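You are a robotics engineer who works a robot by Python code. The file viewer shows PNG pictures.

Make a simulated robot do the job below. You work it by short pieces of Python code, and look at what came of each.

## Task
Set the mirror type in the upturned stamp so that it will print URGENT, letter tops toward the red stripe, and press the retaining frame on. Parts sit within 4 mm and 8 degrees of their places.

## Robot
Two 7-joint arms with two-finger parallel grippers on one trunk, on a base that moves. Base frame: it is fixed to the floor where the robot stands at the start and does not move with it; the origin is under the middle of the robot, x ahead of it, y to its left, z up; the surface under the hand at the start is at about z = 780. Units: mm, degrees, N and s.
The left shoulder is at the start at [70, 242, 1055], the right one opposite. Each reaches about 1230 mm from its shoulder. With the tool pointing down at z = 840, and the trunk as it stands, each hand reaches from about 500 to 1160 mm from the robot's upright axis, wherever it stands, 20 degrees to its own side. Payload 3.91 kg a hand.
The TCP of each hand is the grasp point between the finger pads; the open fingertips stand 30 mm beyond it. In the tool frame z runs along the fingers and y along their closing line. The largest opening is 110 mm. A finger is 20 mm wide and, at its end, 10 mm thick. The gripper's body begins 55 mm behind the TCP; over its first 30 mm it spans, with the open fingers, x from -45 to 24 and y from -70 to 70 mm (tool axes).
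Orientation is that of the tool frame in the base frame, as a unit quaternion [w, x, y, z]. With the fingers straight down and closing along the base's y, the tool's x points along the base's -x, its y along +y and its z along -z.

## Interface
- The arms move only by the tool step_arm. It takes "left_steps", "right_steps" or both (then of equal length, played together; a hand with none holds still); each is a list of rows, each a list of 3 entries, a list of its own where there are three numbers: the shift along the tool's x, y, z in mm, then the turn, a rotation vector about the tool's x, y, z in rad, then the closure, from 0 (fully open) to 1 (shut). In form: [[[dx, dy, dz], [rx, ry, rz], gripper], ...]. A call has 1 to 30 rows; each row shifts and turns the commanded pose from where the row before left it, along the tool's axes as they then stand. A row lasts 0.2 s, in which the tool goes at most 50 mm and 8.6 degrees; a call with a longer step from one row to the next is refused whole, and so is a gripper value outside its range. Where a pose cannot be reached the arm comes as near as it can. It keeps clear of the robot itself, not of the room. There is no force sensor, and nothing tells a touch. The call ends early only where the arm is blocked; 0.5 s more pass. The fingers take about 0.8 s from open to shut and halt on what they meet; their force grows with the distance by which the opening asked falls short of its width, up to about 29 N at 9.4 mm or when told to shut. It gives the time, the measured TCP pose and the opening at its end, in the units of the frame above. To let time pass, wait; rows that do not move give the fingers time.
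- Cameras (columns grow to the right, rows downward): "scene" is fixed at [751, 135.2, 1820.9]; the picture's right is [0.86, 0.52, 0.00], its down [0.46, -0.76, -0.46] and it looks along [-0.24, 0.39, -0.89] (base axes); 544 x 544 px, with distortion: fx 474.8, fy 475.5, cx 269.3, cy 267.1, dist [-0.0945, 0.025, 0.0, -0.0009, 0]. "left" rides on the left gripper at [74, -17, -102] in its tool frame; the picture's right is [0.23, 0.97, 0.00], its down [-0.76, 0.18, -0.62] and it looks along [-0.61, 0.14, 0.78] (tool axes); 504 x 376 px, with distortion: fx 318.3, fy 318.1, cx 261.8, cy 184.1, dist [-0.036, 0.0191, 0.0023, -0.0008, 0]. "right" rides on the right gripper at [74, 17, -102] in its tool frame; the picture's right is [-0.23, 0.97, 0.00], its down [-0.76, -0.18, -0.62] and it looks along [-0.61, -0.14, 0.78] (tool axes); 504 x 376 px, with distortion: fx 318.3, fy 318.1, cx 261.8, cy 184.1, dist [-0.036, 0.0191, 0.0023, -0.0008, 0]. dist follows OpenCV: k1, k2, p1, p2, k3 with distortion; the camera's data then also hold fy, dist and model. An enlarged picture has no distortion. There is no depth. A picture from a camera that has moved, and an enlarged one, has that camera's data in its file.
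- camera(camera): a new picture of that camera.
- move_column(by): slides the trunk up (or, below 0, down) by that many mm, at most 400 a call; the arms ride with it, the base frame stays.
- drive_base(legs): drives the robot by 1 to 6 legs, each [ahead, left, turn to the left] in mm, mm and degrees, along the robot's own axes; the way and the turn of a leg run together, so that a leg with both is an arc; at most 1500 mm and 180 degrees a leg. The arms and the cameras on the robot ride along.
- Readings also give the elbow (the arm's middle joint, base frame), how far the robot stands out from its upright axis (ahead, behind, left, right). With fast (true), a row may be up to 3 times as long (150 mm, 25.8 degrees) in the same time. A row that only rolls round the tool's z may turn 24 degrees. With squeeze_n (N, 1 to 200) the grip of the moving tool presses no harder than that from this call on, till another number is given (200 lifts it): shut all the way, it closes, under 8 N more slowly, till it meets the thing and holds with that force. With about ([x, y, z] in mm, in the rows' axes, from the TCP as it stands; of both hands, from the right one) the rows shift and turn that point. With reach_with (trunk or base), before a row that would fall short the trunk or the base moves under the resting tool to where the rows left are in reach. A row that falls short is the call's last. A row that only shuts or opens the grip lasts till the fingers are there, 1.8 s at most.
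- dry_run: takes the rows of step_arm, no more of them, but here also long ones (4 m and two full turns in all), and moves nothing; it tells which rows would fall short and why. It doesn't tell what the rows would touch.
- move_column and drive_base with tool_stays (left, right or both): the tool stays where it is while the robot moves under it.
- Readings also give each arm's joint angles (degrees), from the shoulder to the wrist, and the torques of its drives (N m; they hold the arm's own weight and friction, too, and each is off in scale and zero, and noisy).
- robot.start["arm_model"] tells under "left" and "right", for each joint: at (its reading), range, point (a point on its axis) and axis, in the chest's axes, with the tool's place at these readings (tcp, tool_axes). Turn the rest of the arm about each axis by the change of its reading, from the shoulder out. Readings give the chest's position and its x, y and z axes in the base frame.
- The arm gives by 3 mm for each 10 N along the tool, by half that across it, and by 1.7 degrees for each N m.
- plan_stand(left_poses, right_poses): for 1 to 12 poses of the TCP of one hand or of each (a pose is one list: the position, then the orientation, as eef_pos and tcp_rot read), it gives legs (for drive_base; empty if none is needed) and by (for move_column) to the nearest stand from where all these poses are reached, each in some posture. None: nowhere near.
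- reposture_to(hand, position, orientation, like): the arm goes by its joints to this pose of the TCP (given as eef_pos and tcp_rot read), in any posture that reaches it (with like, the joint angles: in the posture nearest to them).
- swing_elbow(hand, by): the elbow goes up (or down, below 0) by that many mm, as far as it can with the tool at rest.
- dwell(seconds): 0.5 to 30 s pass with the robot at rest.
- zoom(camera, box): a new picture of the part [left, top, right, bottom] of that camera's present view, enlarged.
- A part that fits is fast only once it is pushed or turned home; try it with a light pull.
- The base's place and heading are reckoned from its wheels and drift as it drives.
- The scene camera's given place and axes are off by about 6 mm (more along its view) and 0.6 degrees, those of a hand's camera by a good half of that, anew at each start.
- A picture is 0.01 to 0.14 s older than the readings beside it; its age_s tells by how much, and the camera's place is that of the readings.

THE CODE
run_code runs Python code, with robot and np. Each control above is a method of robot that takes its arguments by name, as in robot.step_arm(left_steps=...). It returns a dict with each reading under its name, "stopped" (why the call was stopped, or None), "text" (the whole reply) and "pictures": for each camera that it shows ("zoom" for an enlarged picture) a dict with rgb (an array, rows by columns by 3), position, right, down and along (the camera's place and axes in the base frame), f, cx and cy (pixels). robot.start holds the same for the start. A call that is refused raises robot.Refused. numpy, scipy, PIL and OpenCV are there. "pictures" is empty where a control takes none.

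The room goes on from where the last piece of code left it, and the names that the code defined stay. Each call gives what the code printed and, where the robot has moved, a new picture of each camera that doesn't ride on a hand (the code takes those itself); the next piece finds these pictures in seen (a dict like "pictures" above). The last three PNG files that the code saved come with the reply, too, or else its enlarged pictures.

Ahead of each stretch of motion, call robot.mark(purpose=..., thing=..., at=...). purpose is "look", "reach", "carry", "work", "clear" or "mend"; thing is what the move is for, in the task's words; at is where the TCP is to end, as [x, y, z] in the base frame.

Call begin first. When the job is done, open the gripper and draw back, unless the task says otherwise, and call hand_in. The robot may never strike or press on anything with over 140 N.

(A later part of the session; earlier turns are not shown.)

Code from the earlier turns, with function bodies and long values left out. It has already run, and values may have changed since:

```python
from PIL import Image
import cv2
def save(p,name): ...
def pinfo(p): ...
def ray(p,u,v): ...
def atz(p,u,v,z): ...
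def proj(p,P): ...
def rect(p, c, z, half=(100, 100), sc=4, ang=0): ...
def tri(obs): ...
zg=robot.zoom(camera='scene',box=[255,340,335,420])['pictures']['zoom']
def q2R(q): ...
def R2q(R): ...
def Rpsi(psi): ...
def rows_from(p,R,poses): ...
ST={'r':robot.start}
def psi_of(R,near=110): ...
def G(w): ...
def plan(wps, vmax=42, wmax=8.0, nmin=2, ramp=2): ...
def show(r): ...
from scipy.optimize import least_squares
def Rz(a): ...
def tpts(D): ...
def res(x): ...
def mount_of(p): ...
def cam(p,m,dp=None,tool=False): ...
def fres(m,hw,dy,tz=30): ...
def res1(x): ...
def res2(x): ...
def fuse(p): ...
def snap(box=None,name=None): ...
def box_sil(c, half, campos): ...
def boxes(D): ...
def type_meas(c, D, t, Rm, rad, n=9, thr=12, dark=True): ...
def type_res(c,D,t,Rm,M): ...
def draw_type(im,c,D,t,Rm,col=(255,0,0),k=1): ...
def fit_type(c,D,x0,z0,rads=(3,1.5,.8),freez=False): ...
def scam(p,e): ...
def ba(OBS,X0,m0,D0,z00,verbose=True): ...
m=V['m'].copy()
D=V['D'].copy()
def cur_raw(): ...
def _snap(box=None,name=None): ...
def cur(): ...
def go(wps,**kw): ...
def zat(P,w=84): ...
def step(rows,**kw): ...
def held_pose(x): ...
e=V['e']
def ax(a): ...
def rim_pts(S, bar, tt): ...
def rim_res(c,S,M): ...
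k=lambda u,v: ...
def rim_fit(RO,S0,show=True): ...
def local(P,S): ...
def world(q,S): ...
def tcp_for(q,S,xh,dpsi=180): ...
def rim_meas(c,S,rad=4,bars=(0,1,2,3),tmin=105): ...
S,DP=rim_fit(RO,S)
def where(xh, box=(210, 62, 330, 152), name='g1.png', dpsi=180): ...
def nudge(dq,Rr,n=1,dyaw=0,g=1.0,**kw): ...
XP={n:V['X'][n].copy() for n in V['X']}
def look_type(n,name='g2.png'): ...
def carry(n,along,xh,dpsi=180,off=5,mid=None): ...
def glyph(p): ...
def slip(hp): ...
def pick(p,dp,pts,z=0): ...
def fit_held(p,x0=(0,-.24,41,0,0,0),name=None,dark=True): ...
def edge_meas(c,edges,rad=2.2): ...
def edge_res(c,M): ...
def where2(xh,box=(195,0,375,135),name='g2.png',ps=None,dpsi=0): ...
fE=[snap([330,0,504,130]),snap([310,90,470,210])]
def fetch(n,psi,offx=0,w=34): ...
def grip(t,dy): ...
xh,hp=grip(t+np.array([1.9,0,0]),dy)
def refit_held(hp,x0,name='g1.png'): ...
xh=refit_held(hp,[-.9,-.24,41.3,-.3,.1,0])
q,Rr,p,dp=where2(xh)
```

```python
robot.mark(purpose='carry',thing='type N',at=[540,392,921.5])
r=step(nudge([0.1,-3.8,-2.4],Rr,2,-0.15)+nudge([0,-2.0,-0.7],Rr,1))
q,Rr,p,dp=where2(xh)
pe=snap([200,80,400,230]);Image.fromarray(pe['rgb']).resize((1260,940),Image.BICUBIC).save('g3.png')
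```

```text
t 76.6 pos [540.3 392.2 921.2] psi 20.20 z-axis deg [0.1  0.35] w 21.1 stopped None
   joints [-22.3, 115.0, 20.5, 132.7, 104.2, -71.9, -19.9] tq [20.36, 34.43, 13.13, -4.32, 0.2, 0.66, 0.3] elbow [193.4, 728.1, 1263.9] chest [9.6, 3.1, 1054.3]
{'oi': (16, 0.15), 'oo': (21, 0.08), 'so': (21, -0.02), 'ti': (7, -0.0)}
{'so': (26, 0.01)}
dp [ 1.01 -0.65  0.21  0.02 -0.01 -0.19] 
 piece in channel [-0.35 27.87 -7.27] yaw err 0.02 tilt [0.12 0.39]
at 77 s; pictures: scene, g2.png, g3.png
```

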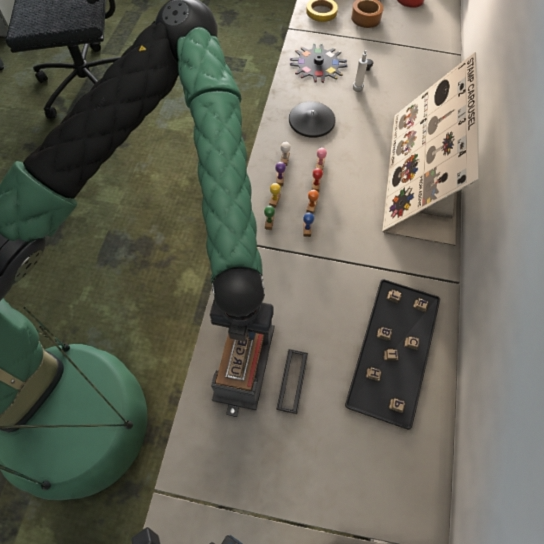

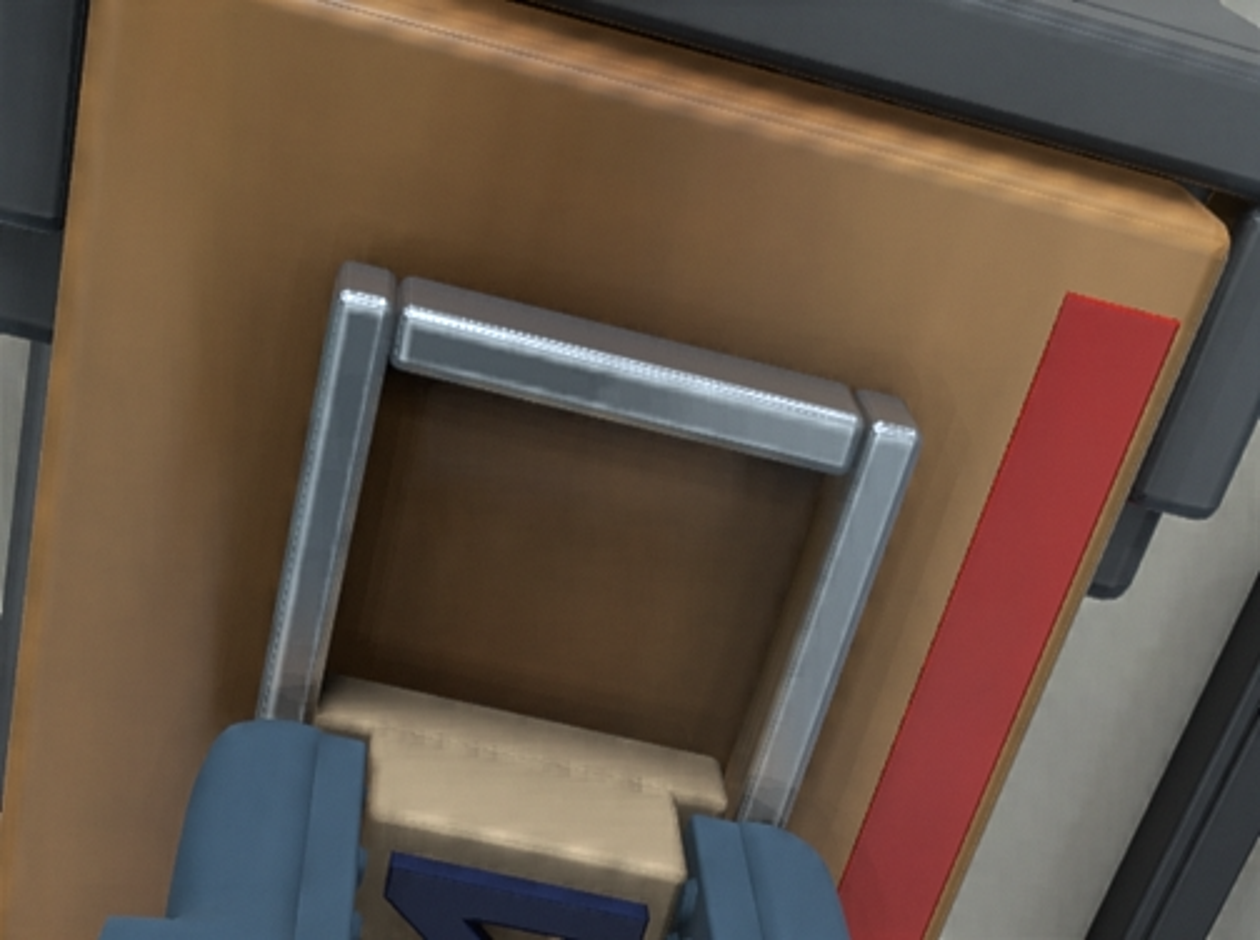

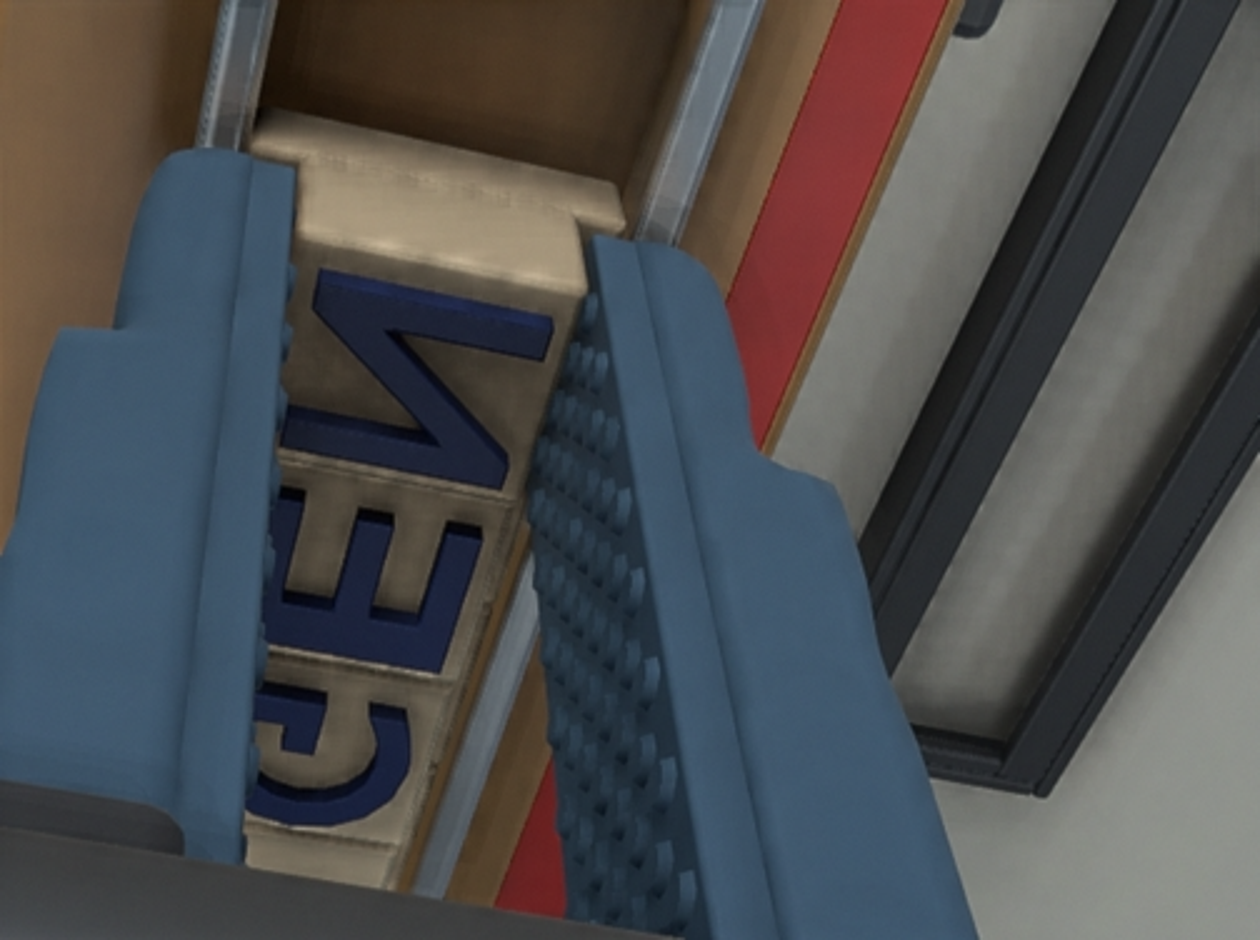

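```python
fN=[snap([330,20,504,150]),snap([310,100,470,220])]
robot.mark(purpose='clear',thing='type N',at=[540,392,955])
r=step(nudge([0.1,0.2,-0.5],Rr,1)+[[[0,0,0],[0,0,0],G(34)]])
q,Rr,pN,dpN=where2(xh,name='g1.png')
r=fetch('T',XP['T'][2],-1.3)
t,dy=look_type('T')
```

```text
t 77.3 pos [540.7 392.  922.3] psi 20.20 z-axis deg [0.01 0.41] w 34.2 stopped None
   joints [-22.3, 115.1, 20.5, 132.7, 104.3, -71.9, -20.0] tq [21.85, 33.12, 12.57, -4.72, -0.15, -0.02, 0.26] elbow [192.7, 727.5, 1265.4] chest [9.7, 2.8, 1054.3]
{'oi': (9, 0.18), 'oo': (20, 0.05), 'so': (21, -0.01), 'ti': (7, 0.0)}
{'so': (42, 0.01)}
dp [ 0.53 -0.47 -0.32  0.01 -0.   -0.03] 
 piece in channel [-0.28 27.61 -7.19] yaw err 0.18 tilt [-0.03  0.39]
t 80.6 pos [827.3 550.6 823.9] psi 30.10 z-axis deg [ 0.03 -0.41] w 34.2 stopped None
   joints [-53.9, 128.8, 29.8, 86.8, 116.3, -62.4, -42.4] tq [38.53, 22.77, 13.45, -7.56, -0.23, 0.14, 0.24] elbow [374.9, 654.3, 1234.3] chest [10.7, 3.9, 1054.5]
   target [826.71 551.64 825.87] eef-t [ 0.59 -1.04 -1.97] cam-t [ 0.06 -2.23 -1.82] fused psi 30.11 tilt [-0.01 -0.35]
T [826.9  550.41  30.34 784.13] 53 0.046 in tool [ 0.63  0.22 39.84] dyaw 0.2287299614823155
at 81 s; pictures: scene, g1.png, g2.png
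```

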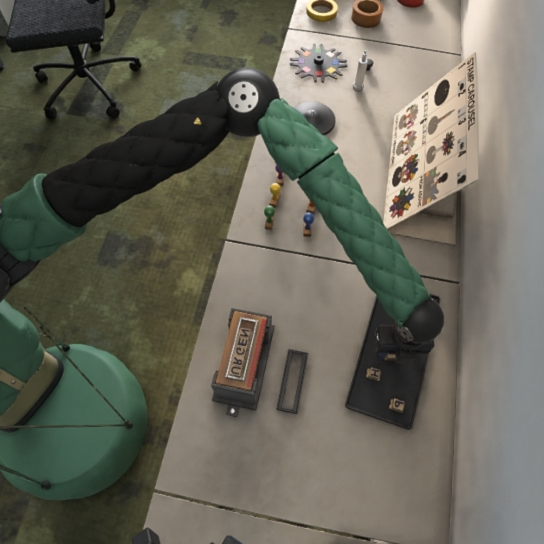

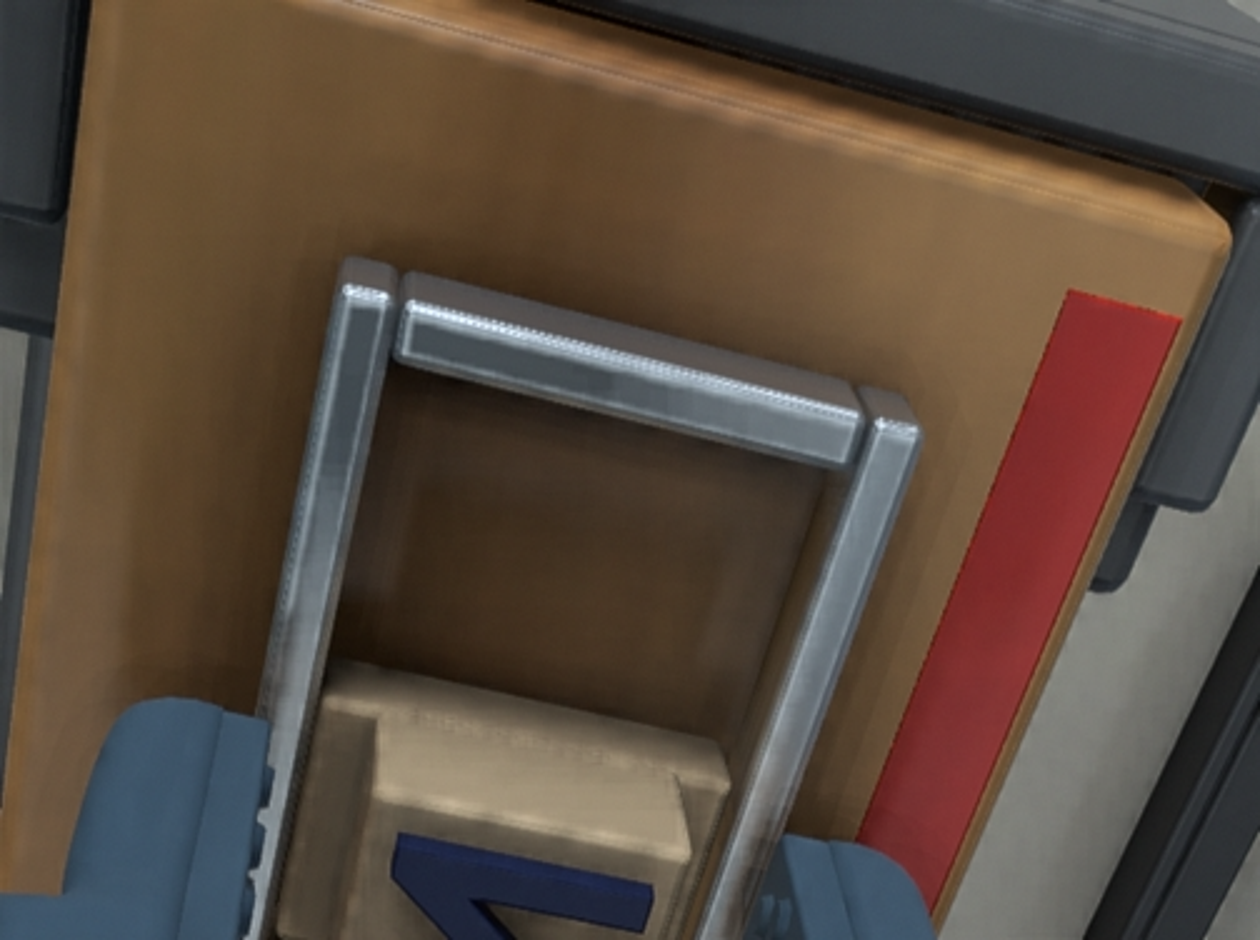

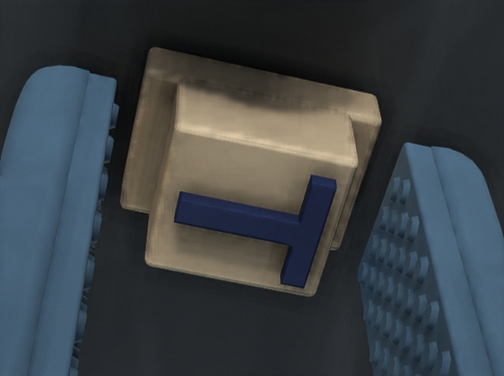

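```python
print('flange top near edge',pick(pN,dpN,[(322,697),(728,781)],-0.3),'bottom',pick(pN,dpN,[(333,657),(716,740)],-7.5),'top',pick(pN,dpN,[(377,795),(688,858)],12.2))
zs=robot.zoom(camera='scene',box=[212,315,278,381])['pictures']['zoom']
c=scam(zs,e+np.r_[.7,-.9,1.06,0,0,0])
Image.fromarray(rect(c,S[:2],S[2],half=(78,32),sc=9,ang=S[3])).save('g1.png')
```

```text
flange top near edge [array([-14.98,  38.47]), array([14.15, 38.9 ])] bottom [array([-14.53,  38.42]), array([14.05, 38.64])] top [array([-10.71,  38.27]), array([10.22, 38.55])]
at 81 s; pictures: g1.png
```

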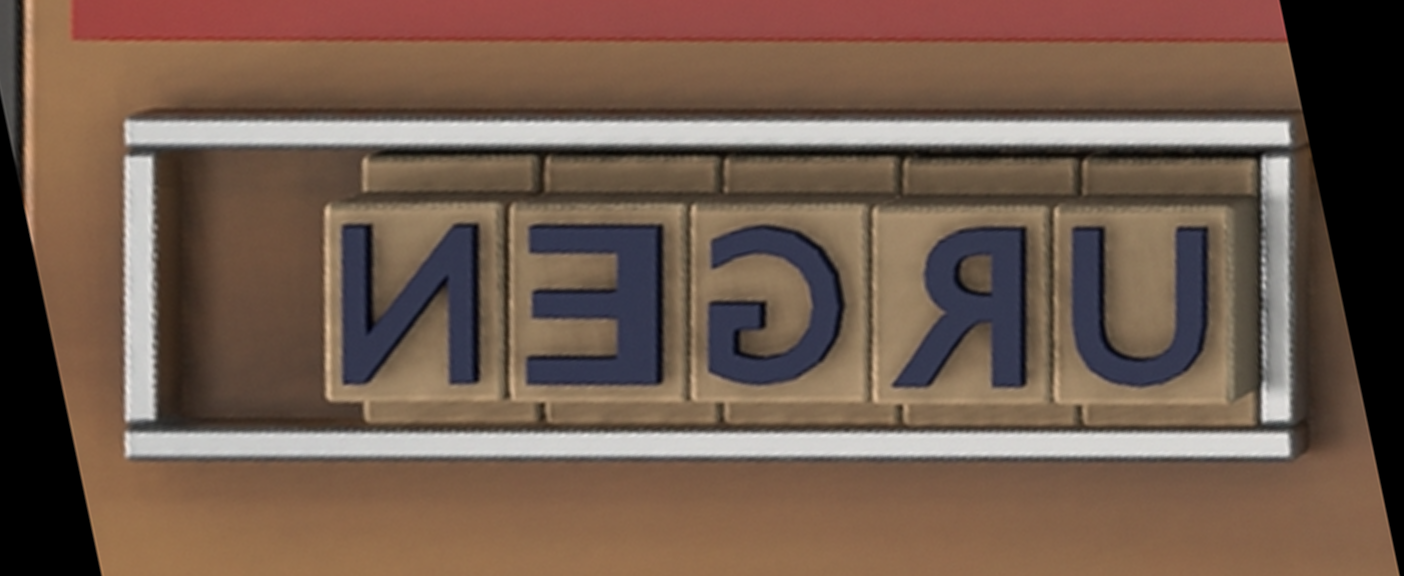

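```python
xh,hp=grip(t+np.array([1.4,0,-0.3]),dy)
assert 20<ST['r']['left_width']<22.5 and -3<xh[0]<0.3 and 39.5<xh[2]<42.8
r=carry('T',49.9,xh,dpsi=0,off=2.5)
xh=refit_held(hp,xh)
q,Rr,p,dp=where2(xh,box=(200,50,340,155));slip(hp)
```

```text
t 81.7 pos [826.9 551.5 825.9] psi 30.51 z-axis deg [ 0.44 -0.38] w 21.1 stopped None
   joints [-53.6, 128.6, 29.6, 86.9, 116.1, -62.3, -42.1] tq [38.86, 22.37, 13.4, -7.01, -0.23, 0.16, 0.29] elbow [371.5, 653.4, 1238.6] chest [10.4, 3.8, 1054.5]
held [-2.22 -0.23 42.01 -0.22  0.04 -0.18] 49 0.05198079720218435 sd [0.08 0.03 0.15 0.13 0.15 0.16]
t 85.0 pos [530.4 415.6 935.8] psi 19.95 z-axis deg [-0.07 -0.09] w 21.1 stopped None
   joints [-17.7, 110.0, 18.9, 132.4, 104.0, -77.3, -22.8] tq [19.92, 36.1, 13.66, -4.66, -0.11, 0.01, 0.27] elbow [163.5, 745.3, 1231.8] chest [7.7, 4.3, 1054.1]
   target [532.76 415.74 933.7 ] eef-t [-2.36 -0.14  2.1 ] cam-t [-1.62  0.06  0.41] fused psi 19.99 tilt [-0.11 -0.1 ]
held [-2.11 -0.36 41.89 -0.3   0.12 -0.04] 45 15 0.02812585577058484
{'oo': (5, 0.05), 'so': (4, 0.01), 'ti': (19, -0.01)}
{'so': (35, 0.0)}
dp [ 1.3  -0.36 -0.64  0.    0.   -0.06] 
 piece in channel [-1.03 52.33  5.24] yaw err -0.12 tilt [-0.11 -0.1 ]
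slip mm [0.38 0.45] [ 179  198  158  109 5238] [ 179  198  158  108 5274]
at 85 s; pictures: scene, g1.png, g2.png
```

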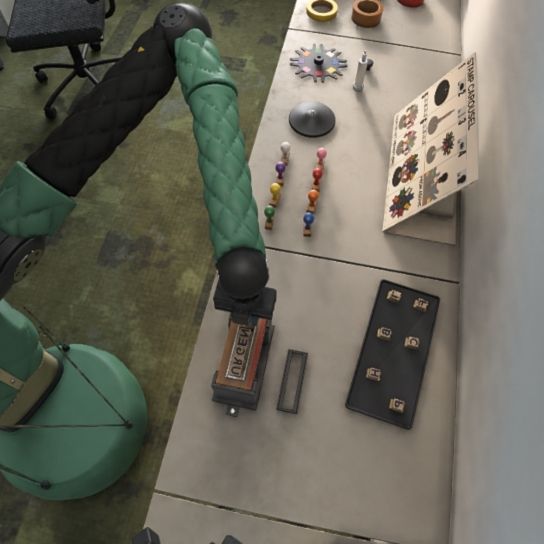

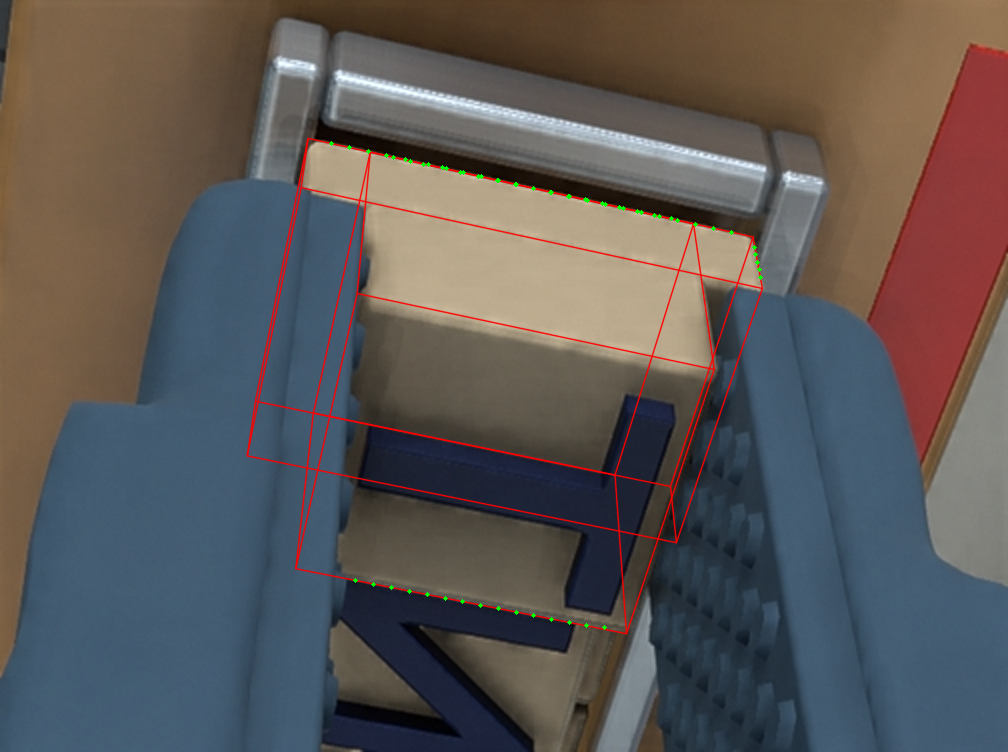

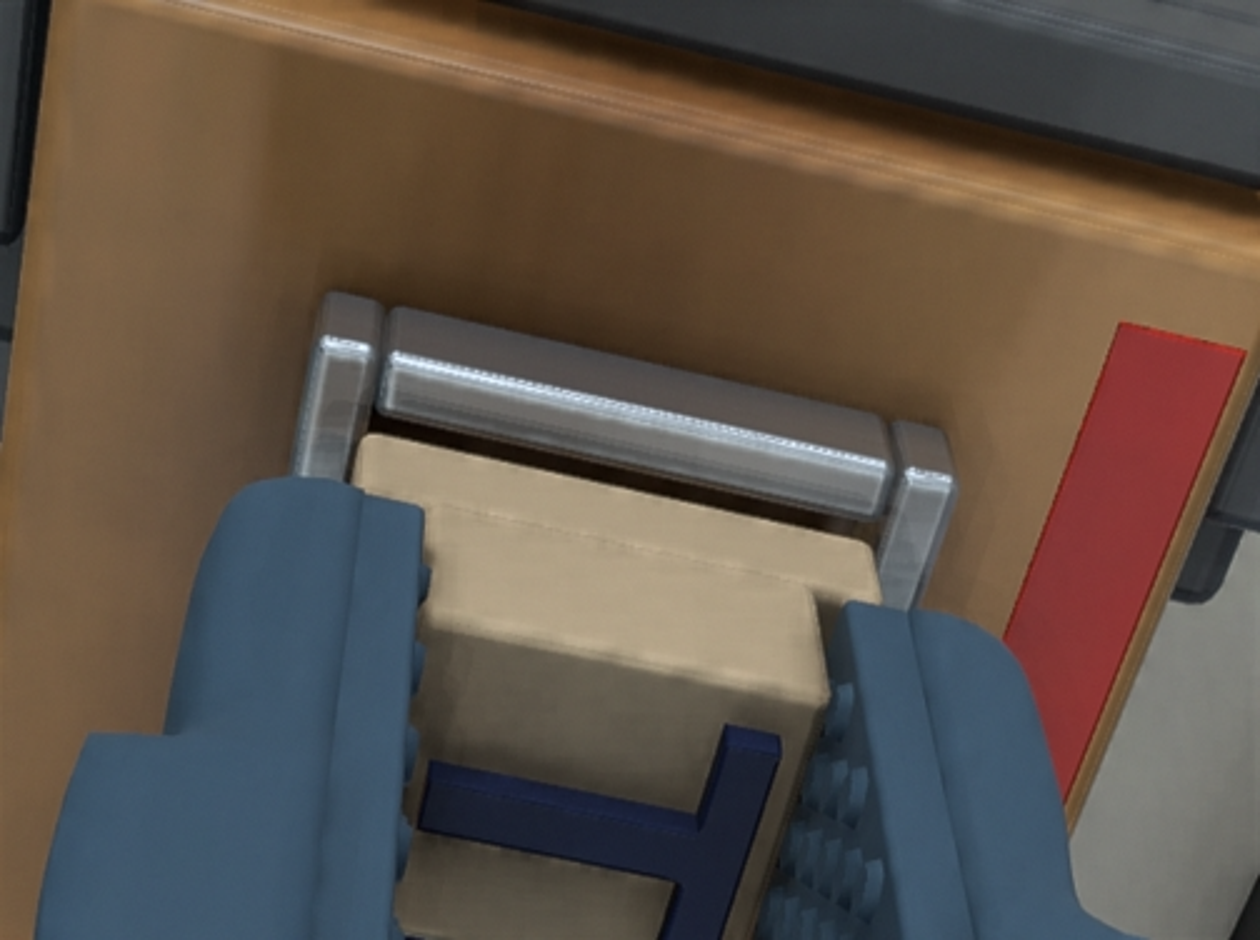

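```python
r=step(nudge([0.9,-2.7,-4.2],Rr,2,0.1))
q,Rr,p,dp=where2(xh,box=(200,50,340,155))
```

```text
t 85.7 pos [532.5 414.6 931.7] psi 19.79 z-axis deg [0. 0.] w 21.1 stopped None
   joints [-18.5, 110.5, 19.1, 132.3, 103.9, -76.5, -22.7] tq [20.43, 36.01, 12.91, -4.62, -0.25, 0.03, 0.34] elbow [169.3, 745.5, 1234.8] chest [7.7, 4.3, 1054.1]
{'oi': (2, -0.51), 'oo': (6, -0.01), 'so': (6, 0.03), 'ti': (3, -0.06)}
{'so': (36, 0.0)}
dp [ 1.63 -0.97 -0.73 -0.01 -0.01  0.09] 
 piece in channel [ 0.39 49.95  1.73] yaw err -0.13 tilt [-0.12 -0.05]
at 86 s; pictures: scene, g2.png
```

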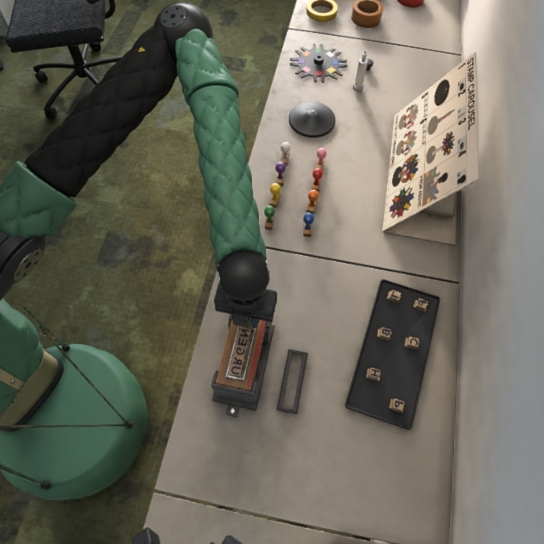

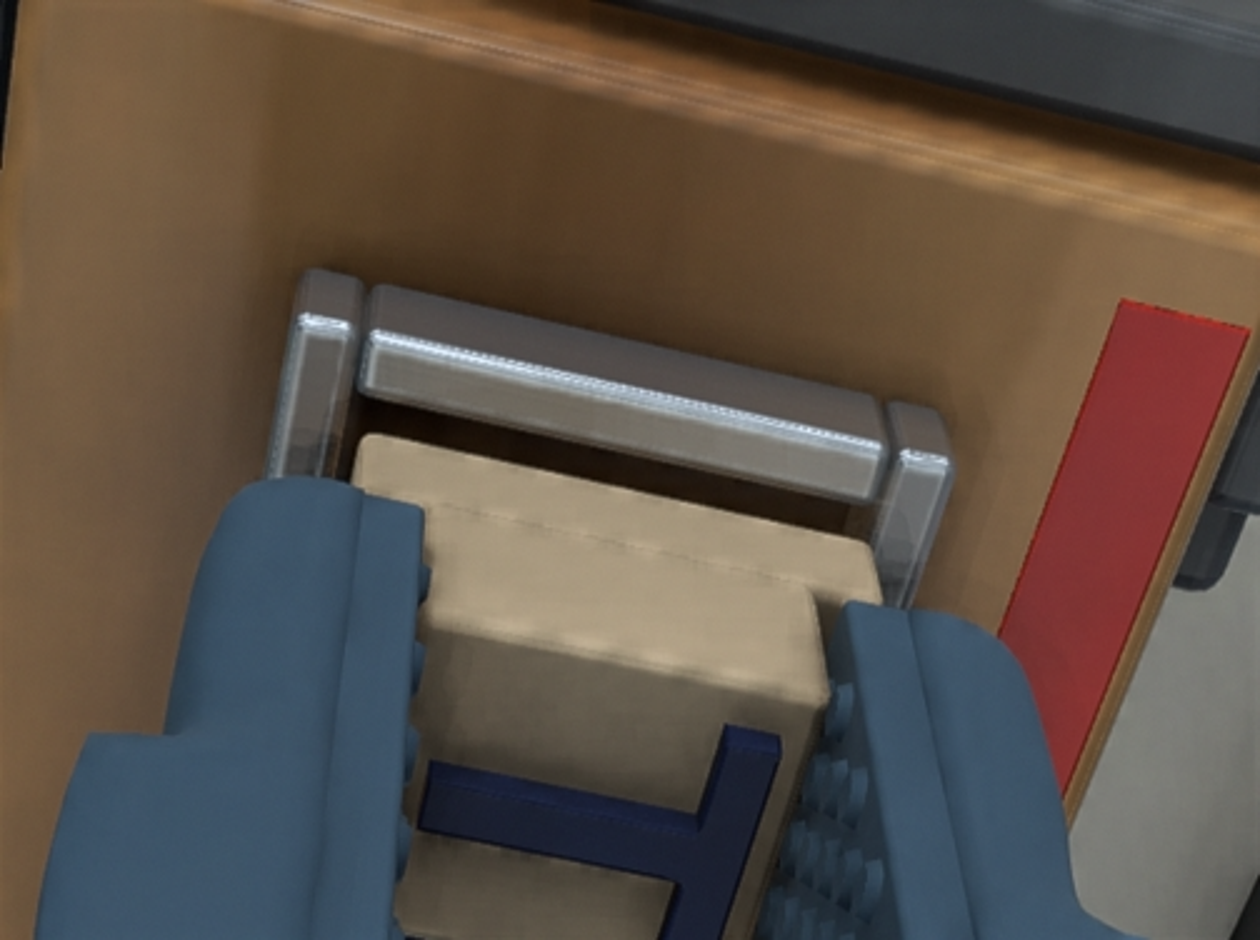

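```python
r=step(nudge([-0.55,-0.2,-0.5],Rr,1,0.05)+nudge([0,0,-5.5],Rr,3))
q,Rr,p,dp=where2(xh,box=(200,50,340,155))
```

```text
t 87.0 pos [533.6 413.6 925.9] psi 19.79 z-axis deg [0. 0.] w 21.1 stopped None
   joints [-19.2, 110.6, 18.9, 132.5, 103.3, -75.9, -22.4] tq [19.63, 35.85, 13.23, -4.75, -0.19, 0.13, 0.31] elbow [169.3, 744.7, 1234.6] chest [7.7, 4.2, 1054.1]
{'oo': (5, 0.03), 'so': (4, 0.04), 'ti': (3, 0.07)}
{'so': (31, 0.0)}
dp [ 1.1  -0.12 -0.4  -0.01 -0.    0.16] 
 piece in channel [ 0.05 49.36 -3.87] yaw err -0.01 tilt [-0.08 -0.03]
at 87 s; pictures: scene, g2.png
```

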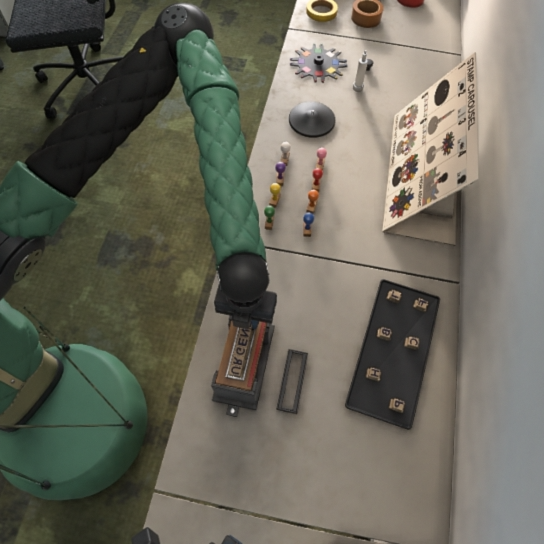

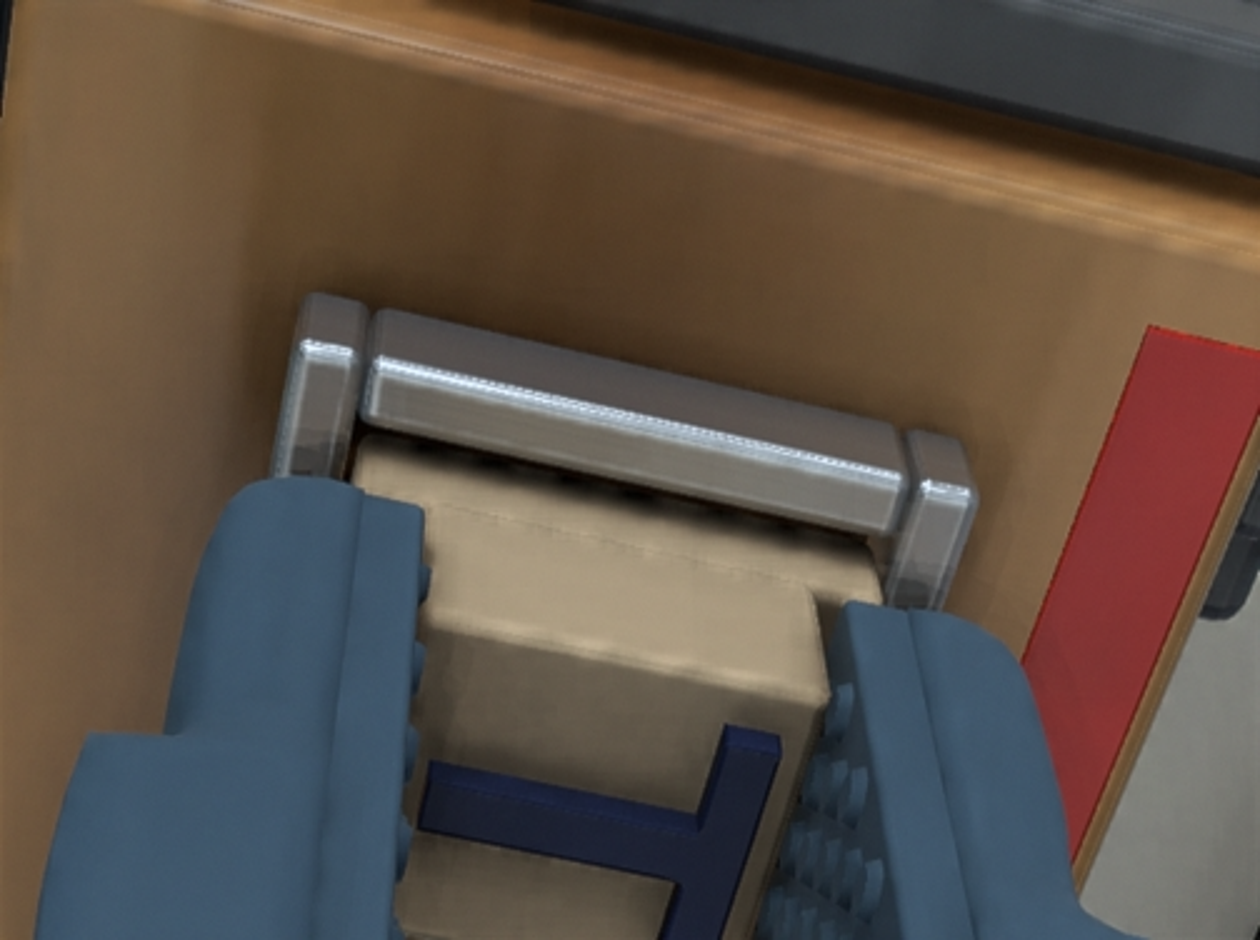

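```python
r=step(nudge([0,0,-4.4],Rr,2)+[[[0,0,0],[0,0,0],G(34)]])
q,Rr,pT,dpT=where2(xh,box=(200,50,340,155),name='g1.png')
fT=[snap([370,50,490,140]),snap([320,140,440,230])]
def bright(p,k_=2.5,g=.6): return Image.fromarray((255*(p['rgb']/255.)**g).astype(np.uint8)).resize((int(p['rgb'].shape[1]*k_),int(p['rgb'].shape[0]*k_)),Image.BICUBIC)
bright(fT[0]).save('g2.png');bright(fT[1]).save('g3.png')
```

```text
t 87.8 pos [532.9 412.9 920.6] psi 19.79 z-axis deg [-0.07 -0.09] w 34.1 stopped None
   joints [-19.5, 110.6, 18.8, 132.5, 103.0, -75.5, -22.4] tq [19.95, 36.0, 13.28, -4.55, -0.09, 0.07, 0.32] elbow [170.1, 746.0, 1234.2] chest [7.8, 4.2, 1054.1]
{'oo': (3, 0.05), 'so': (2, 0.02)}
{'oi': (1, 0.15), 'so': (42, -0.0)}
dp [ 0.51  0.17 -0.06 -0.01 -0.01  0.11] 
 piece in channel [-0.28 50.07 -8.34] yaw err -0.03 tilt [-0.14 -0.09]
at 88 s; pictures: scene, g1.png, g2.png, g3.png
```

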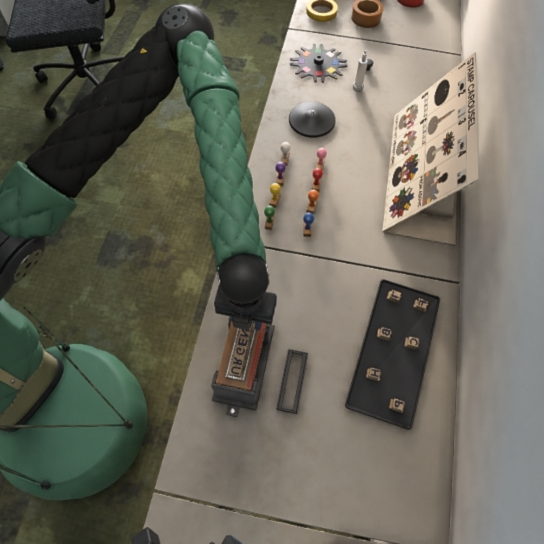

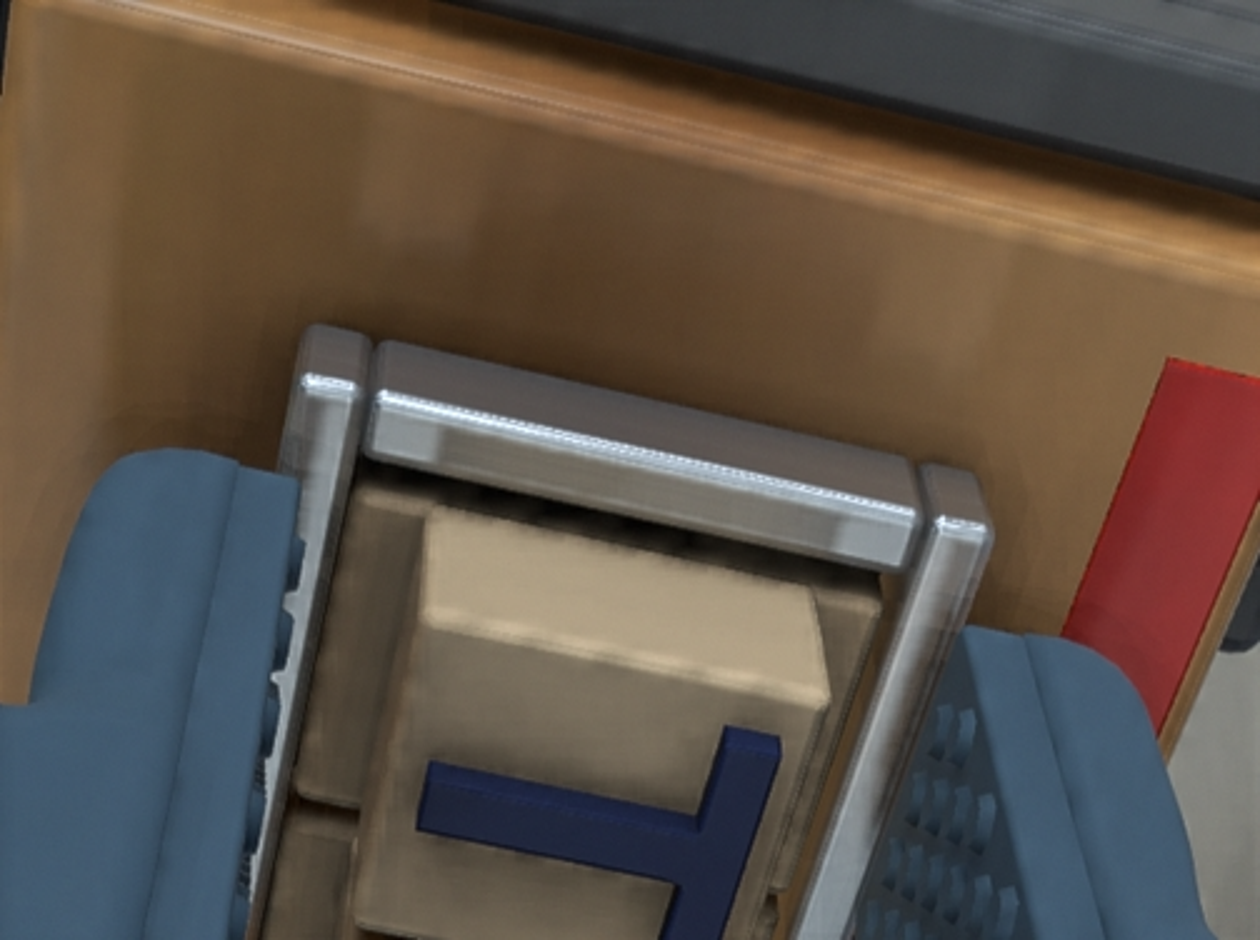

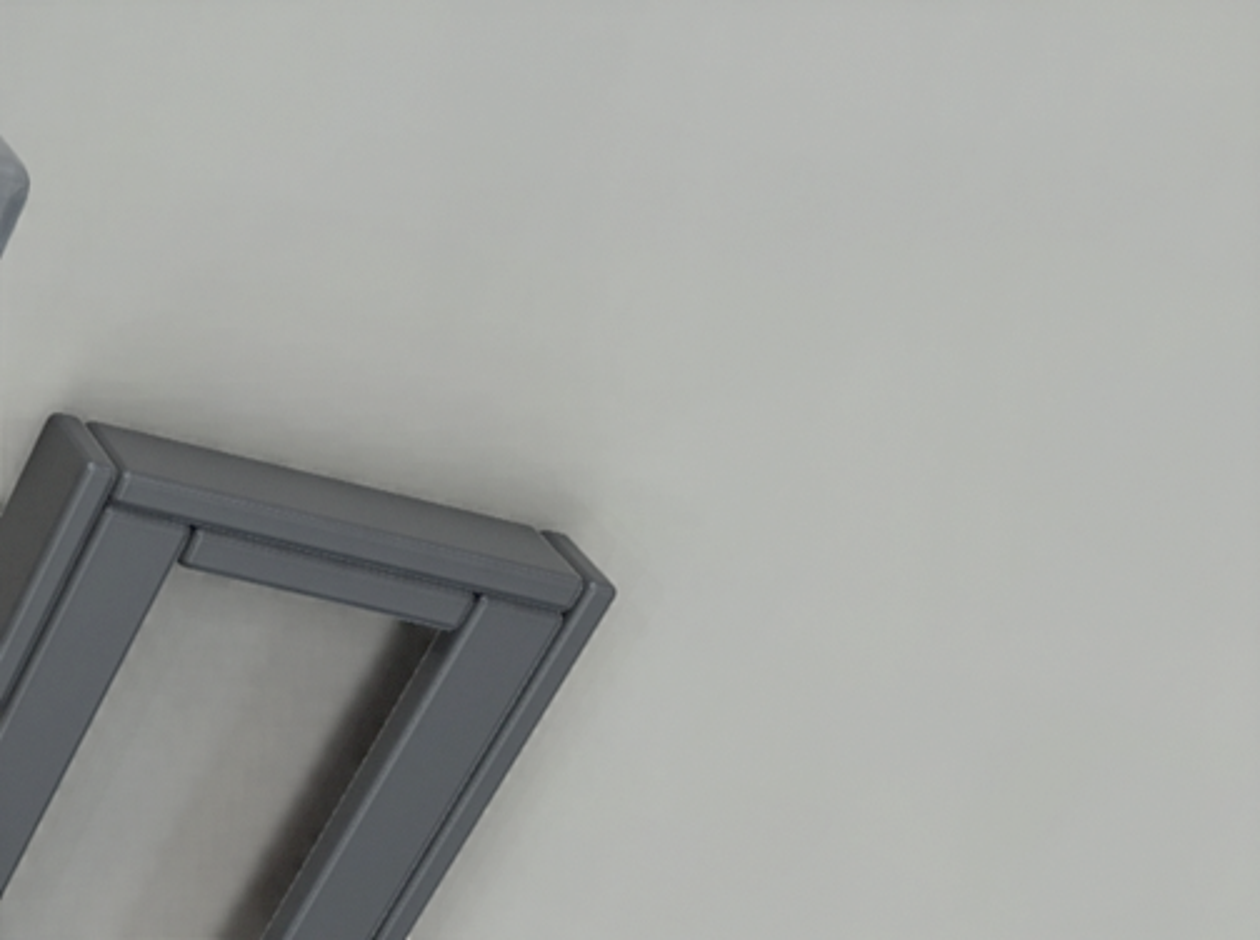

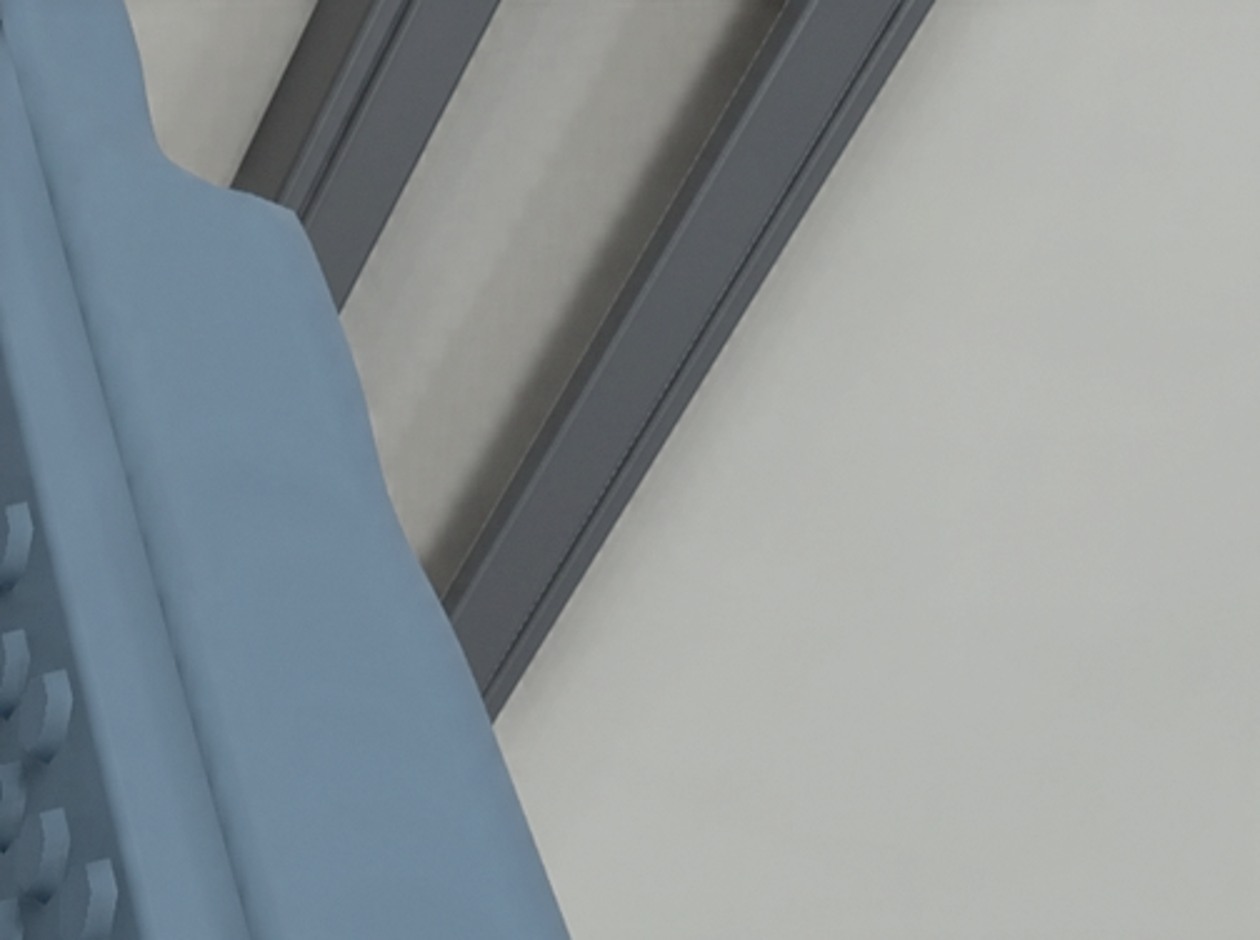

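```python
_=snap()
bright(fE[0]).save('g1.png');bright(fE[1]).save('g2.png');bright(zg,2).save('g3.png')
```

```text
at 88 s; pictures: g1.png, g2.png, g3.png
```

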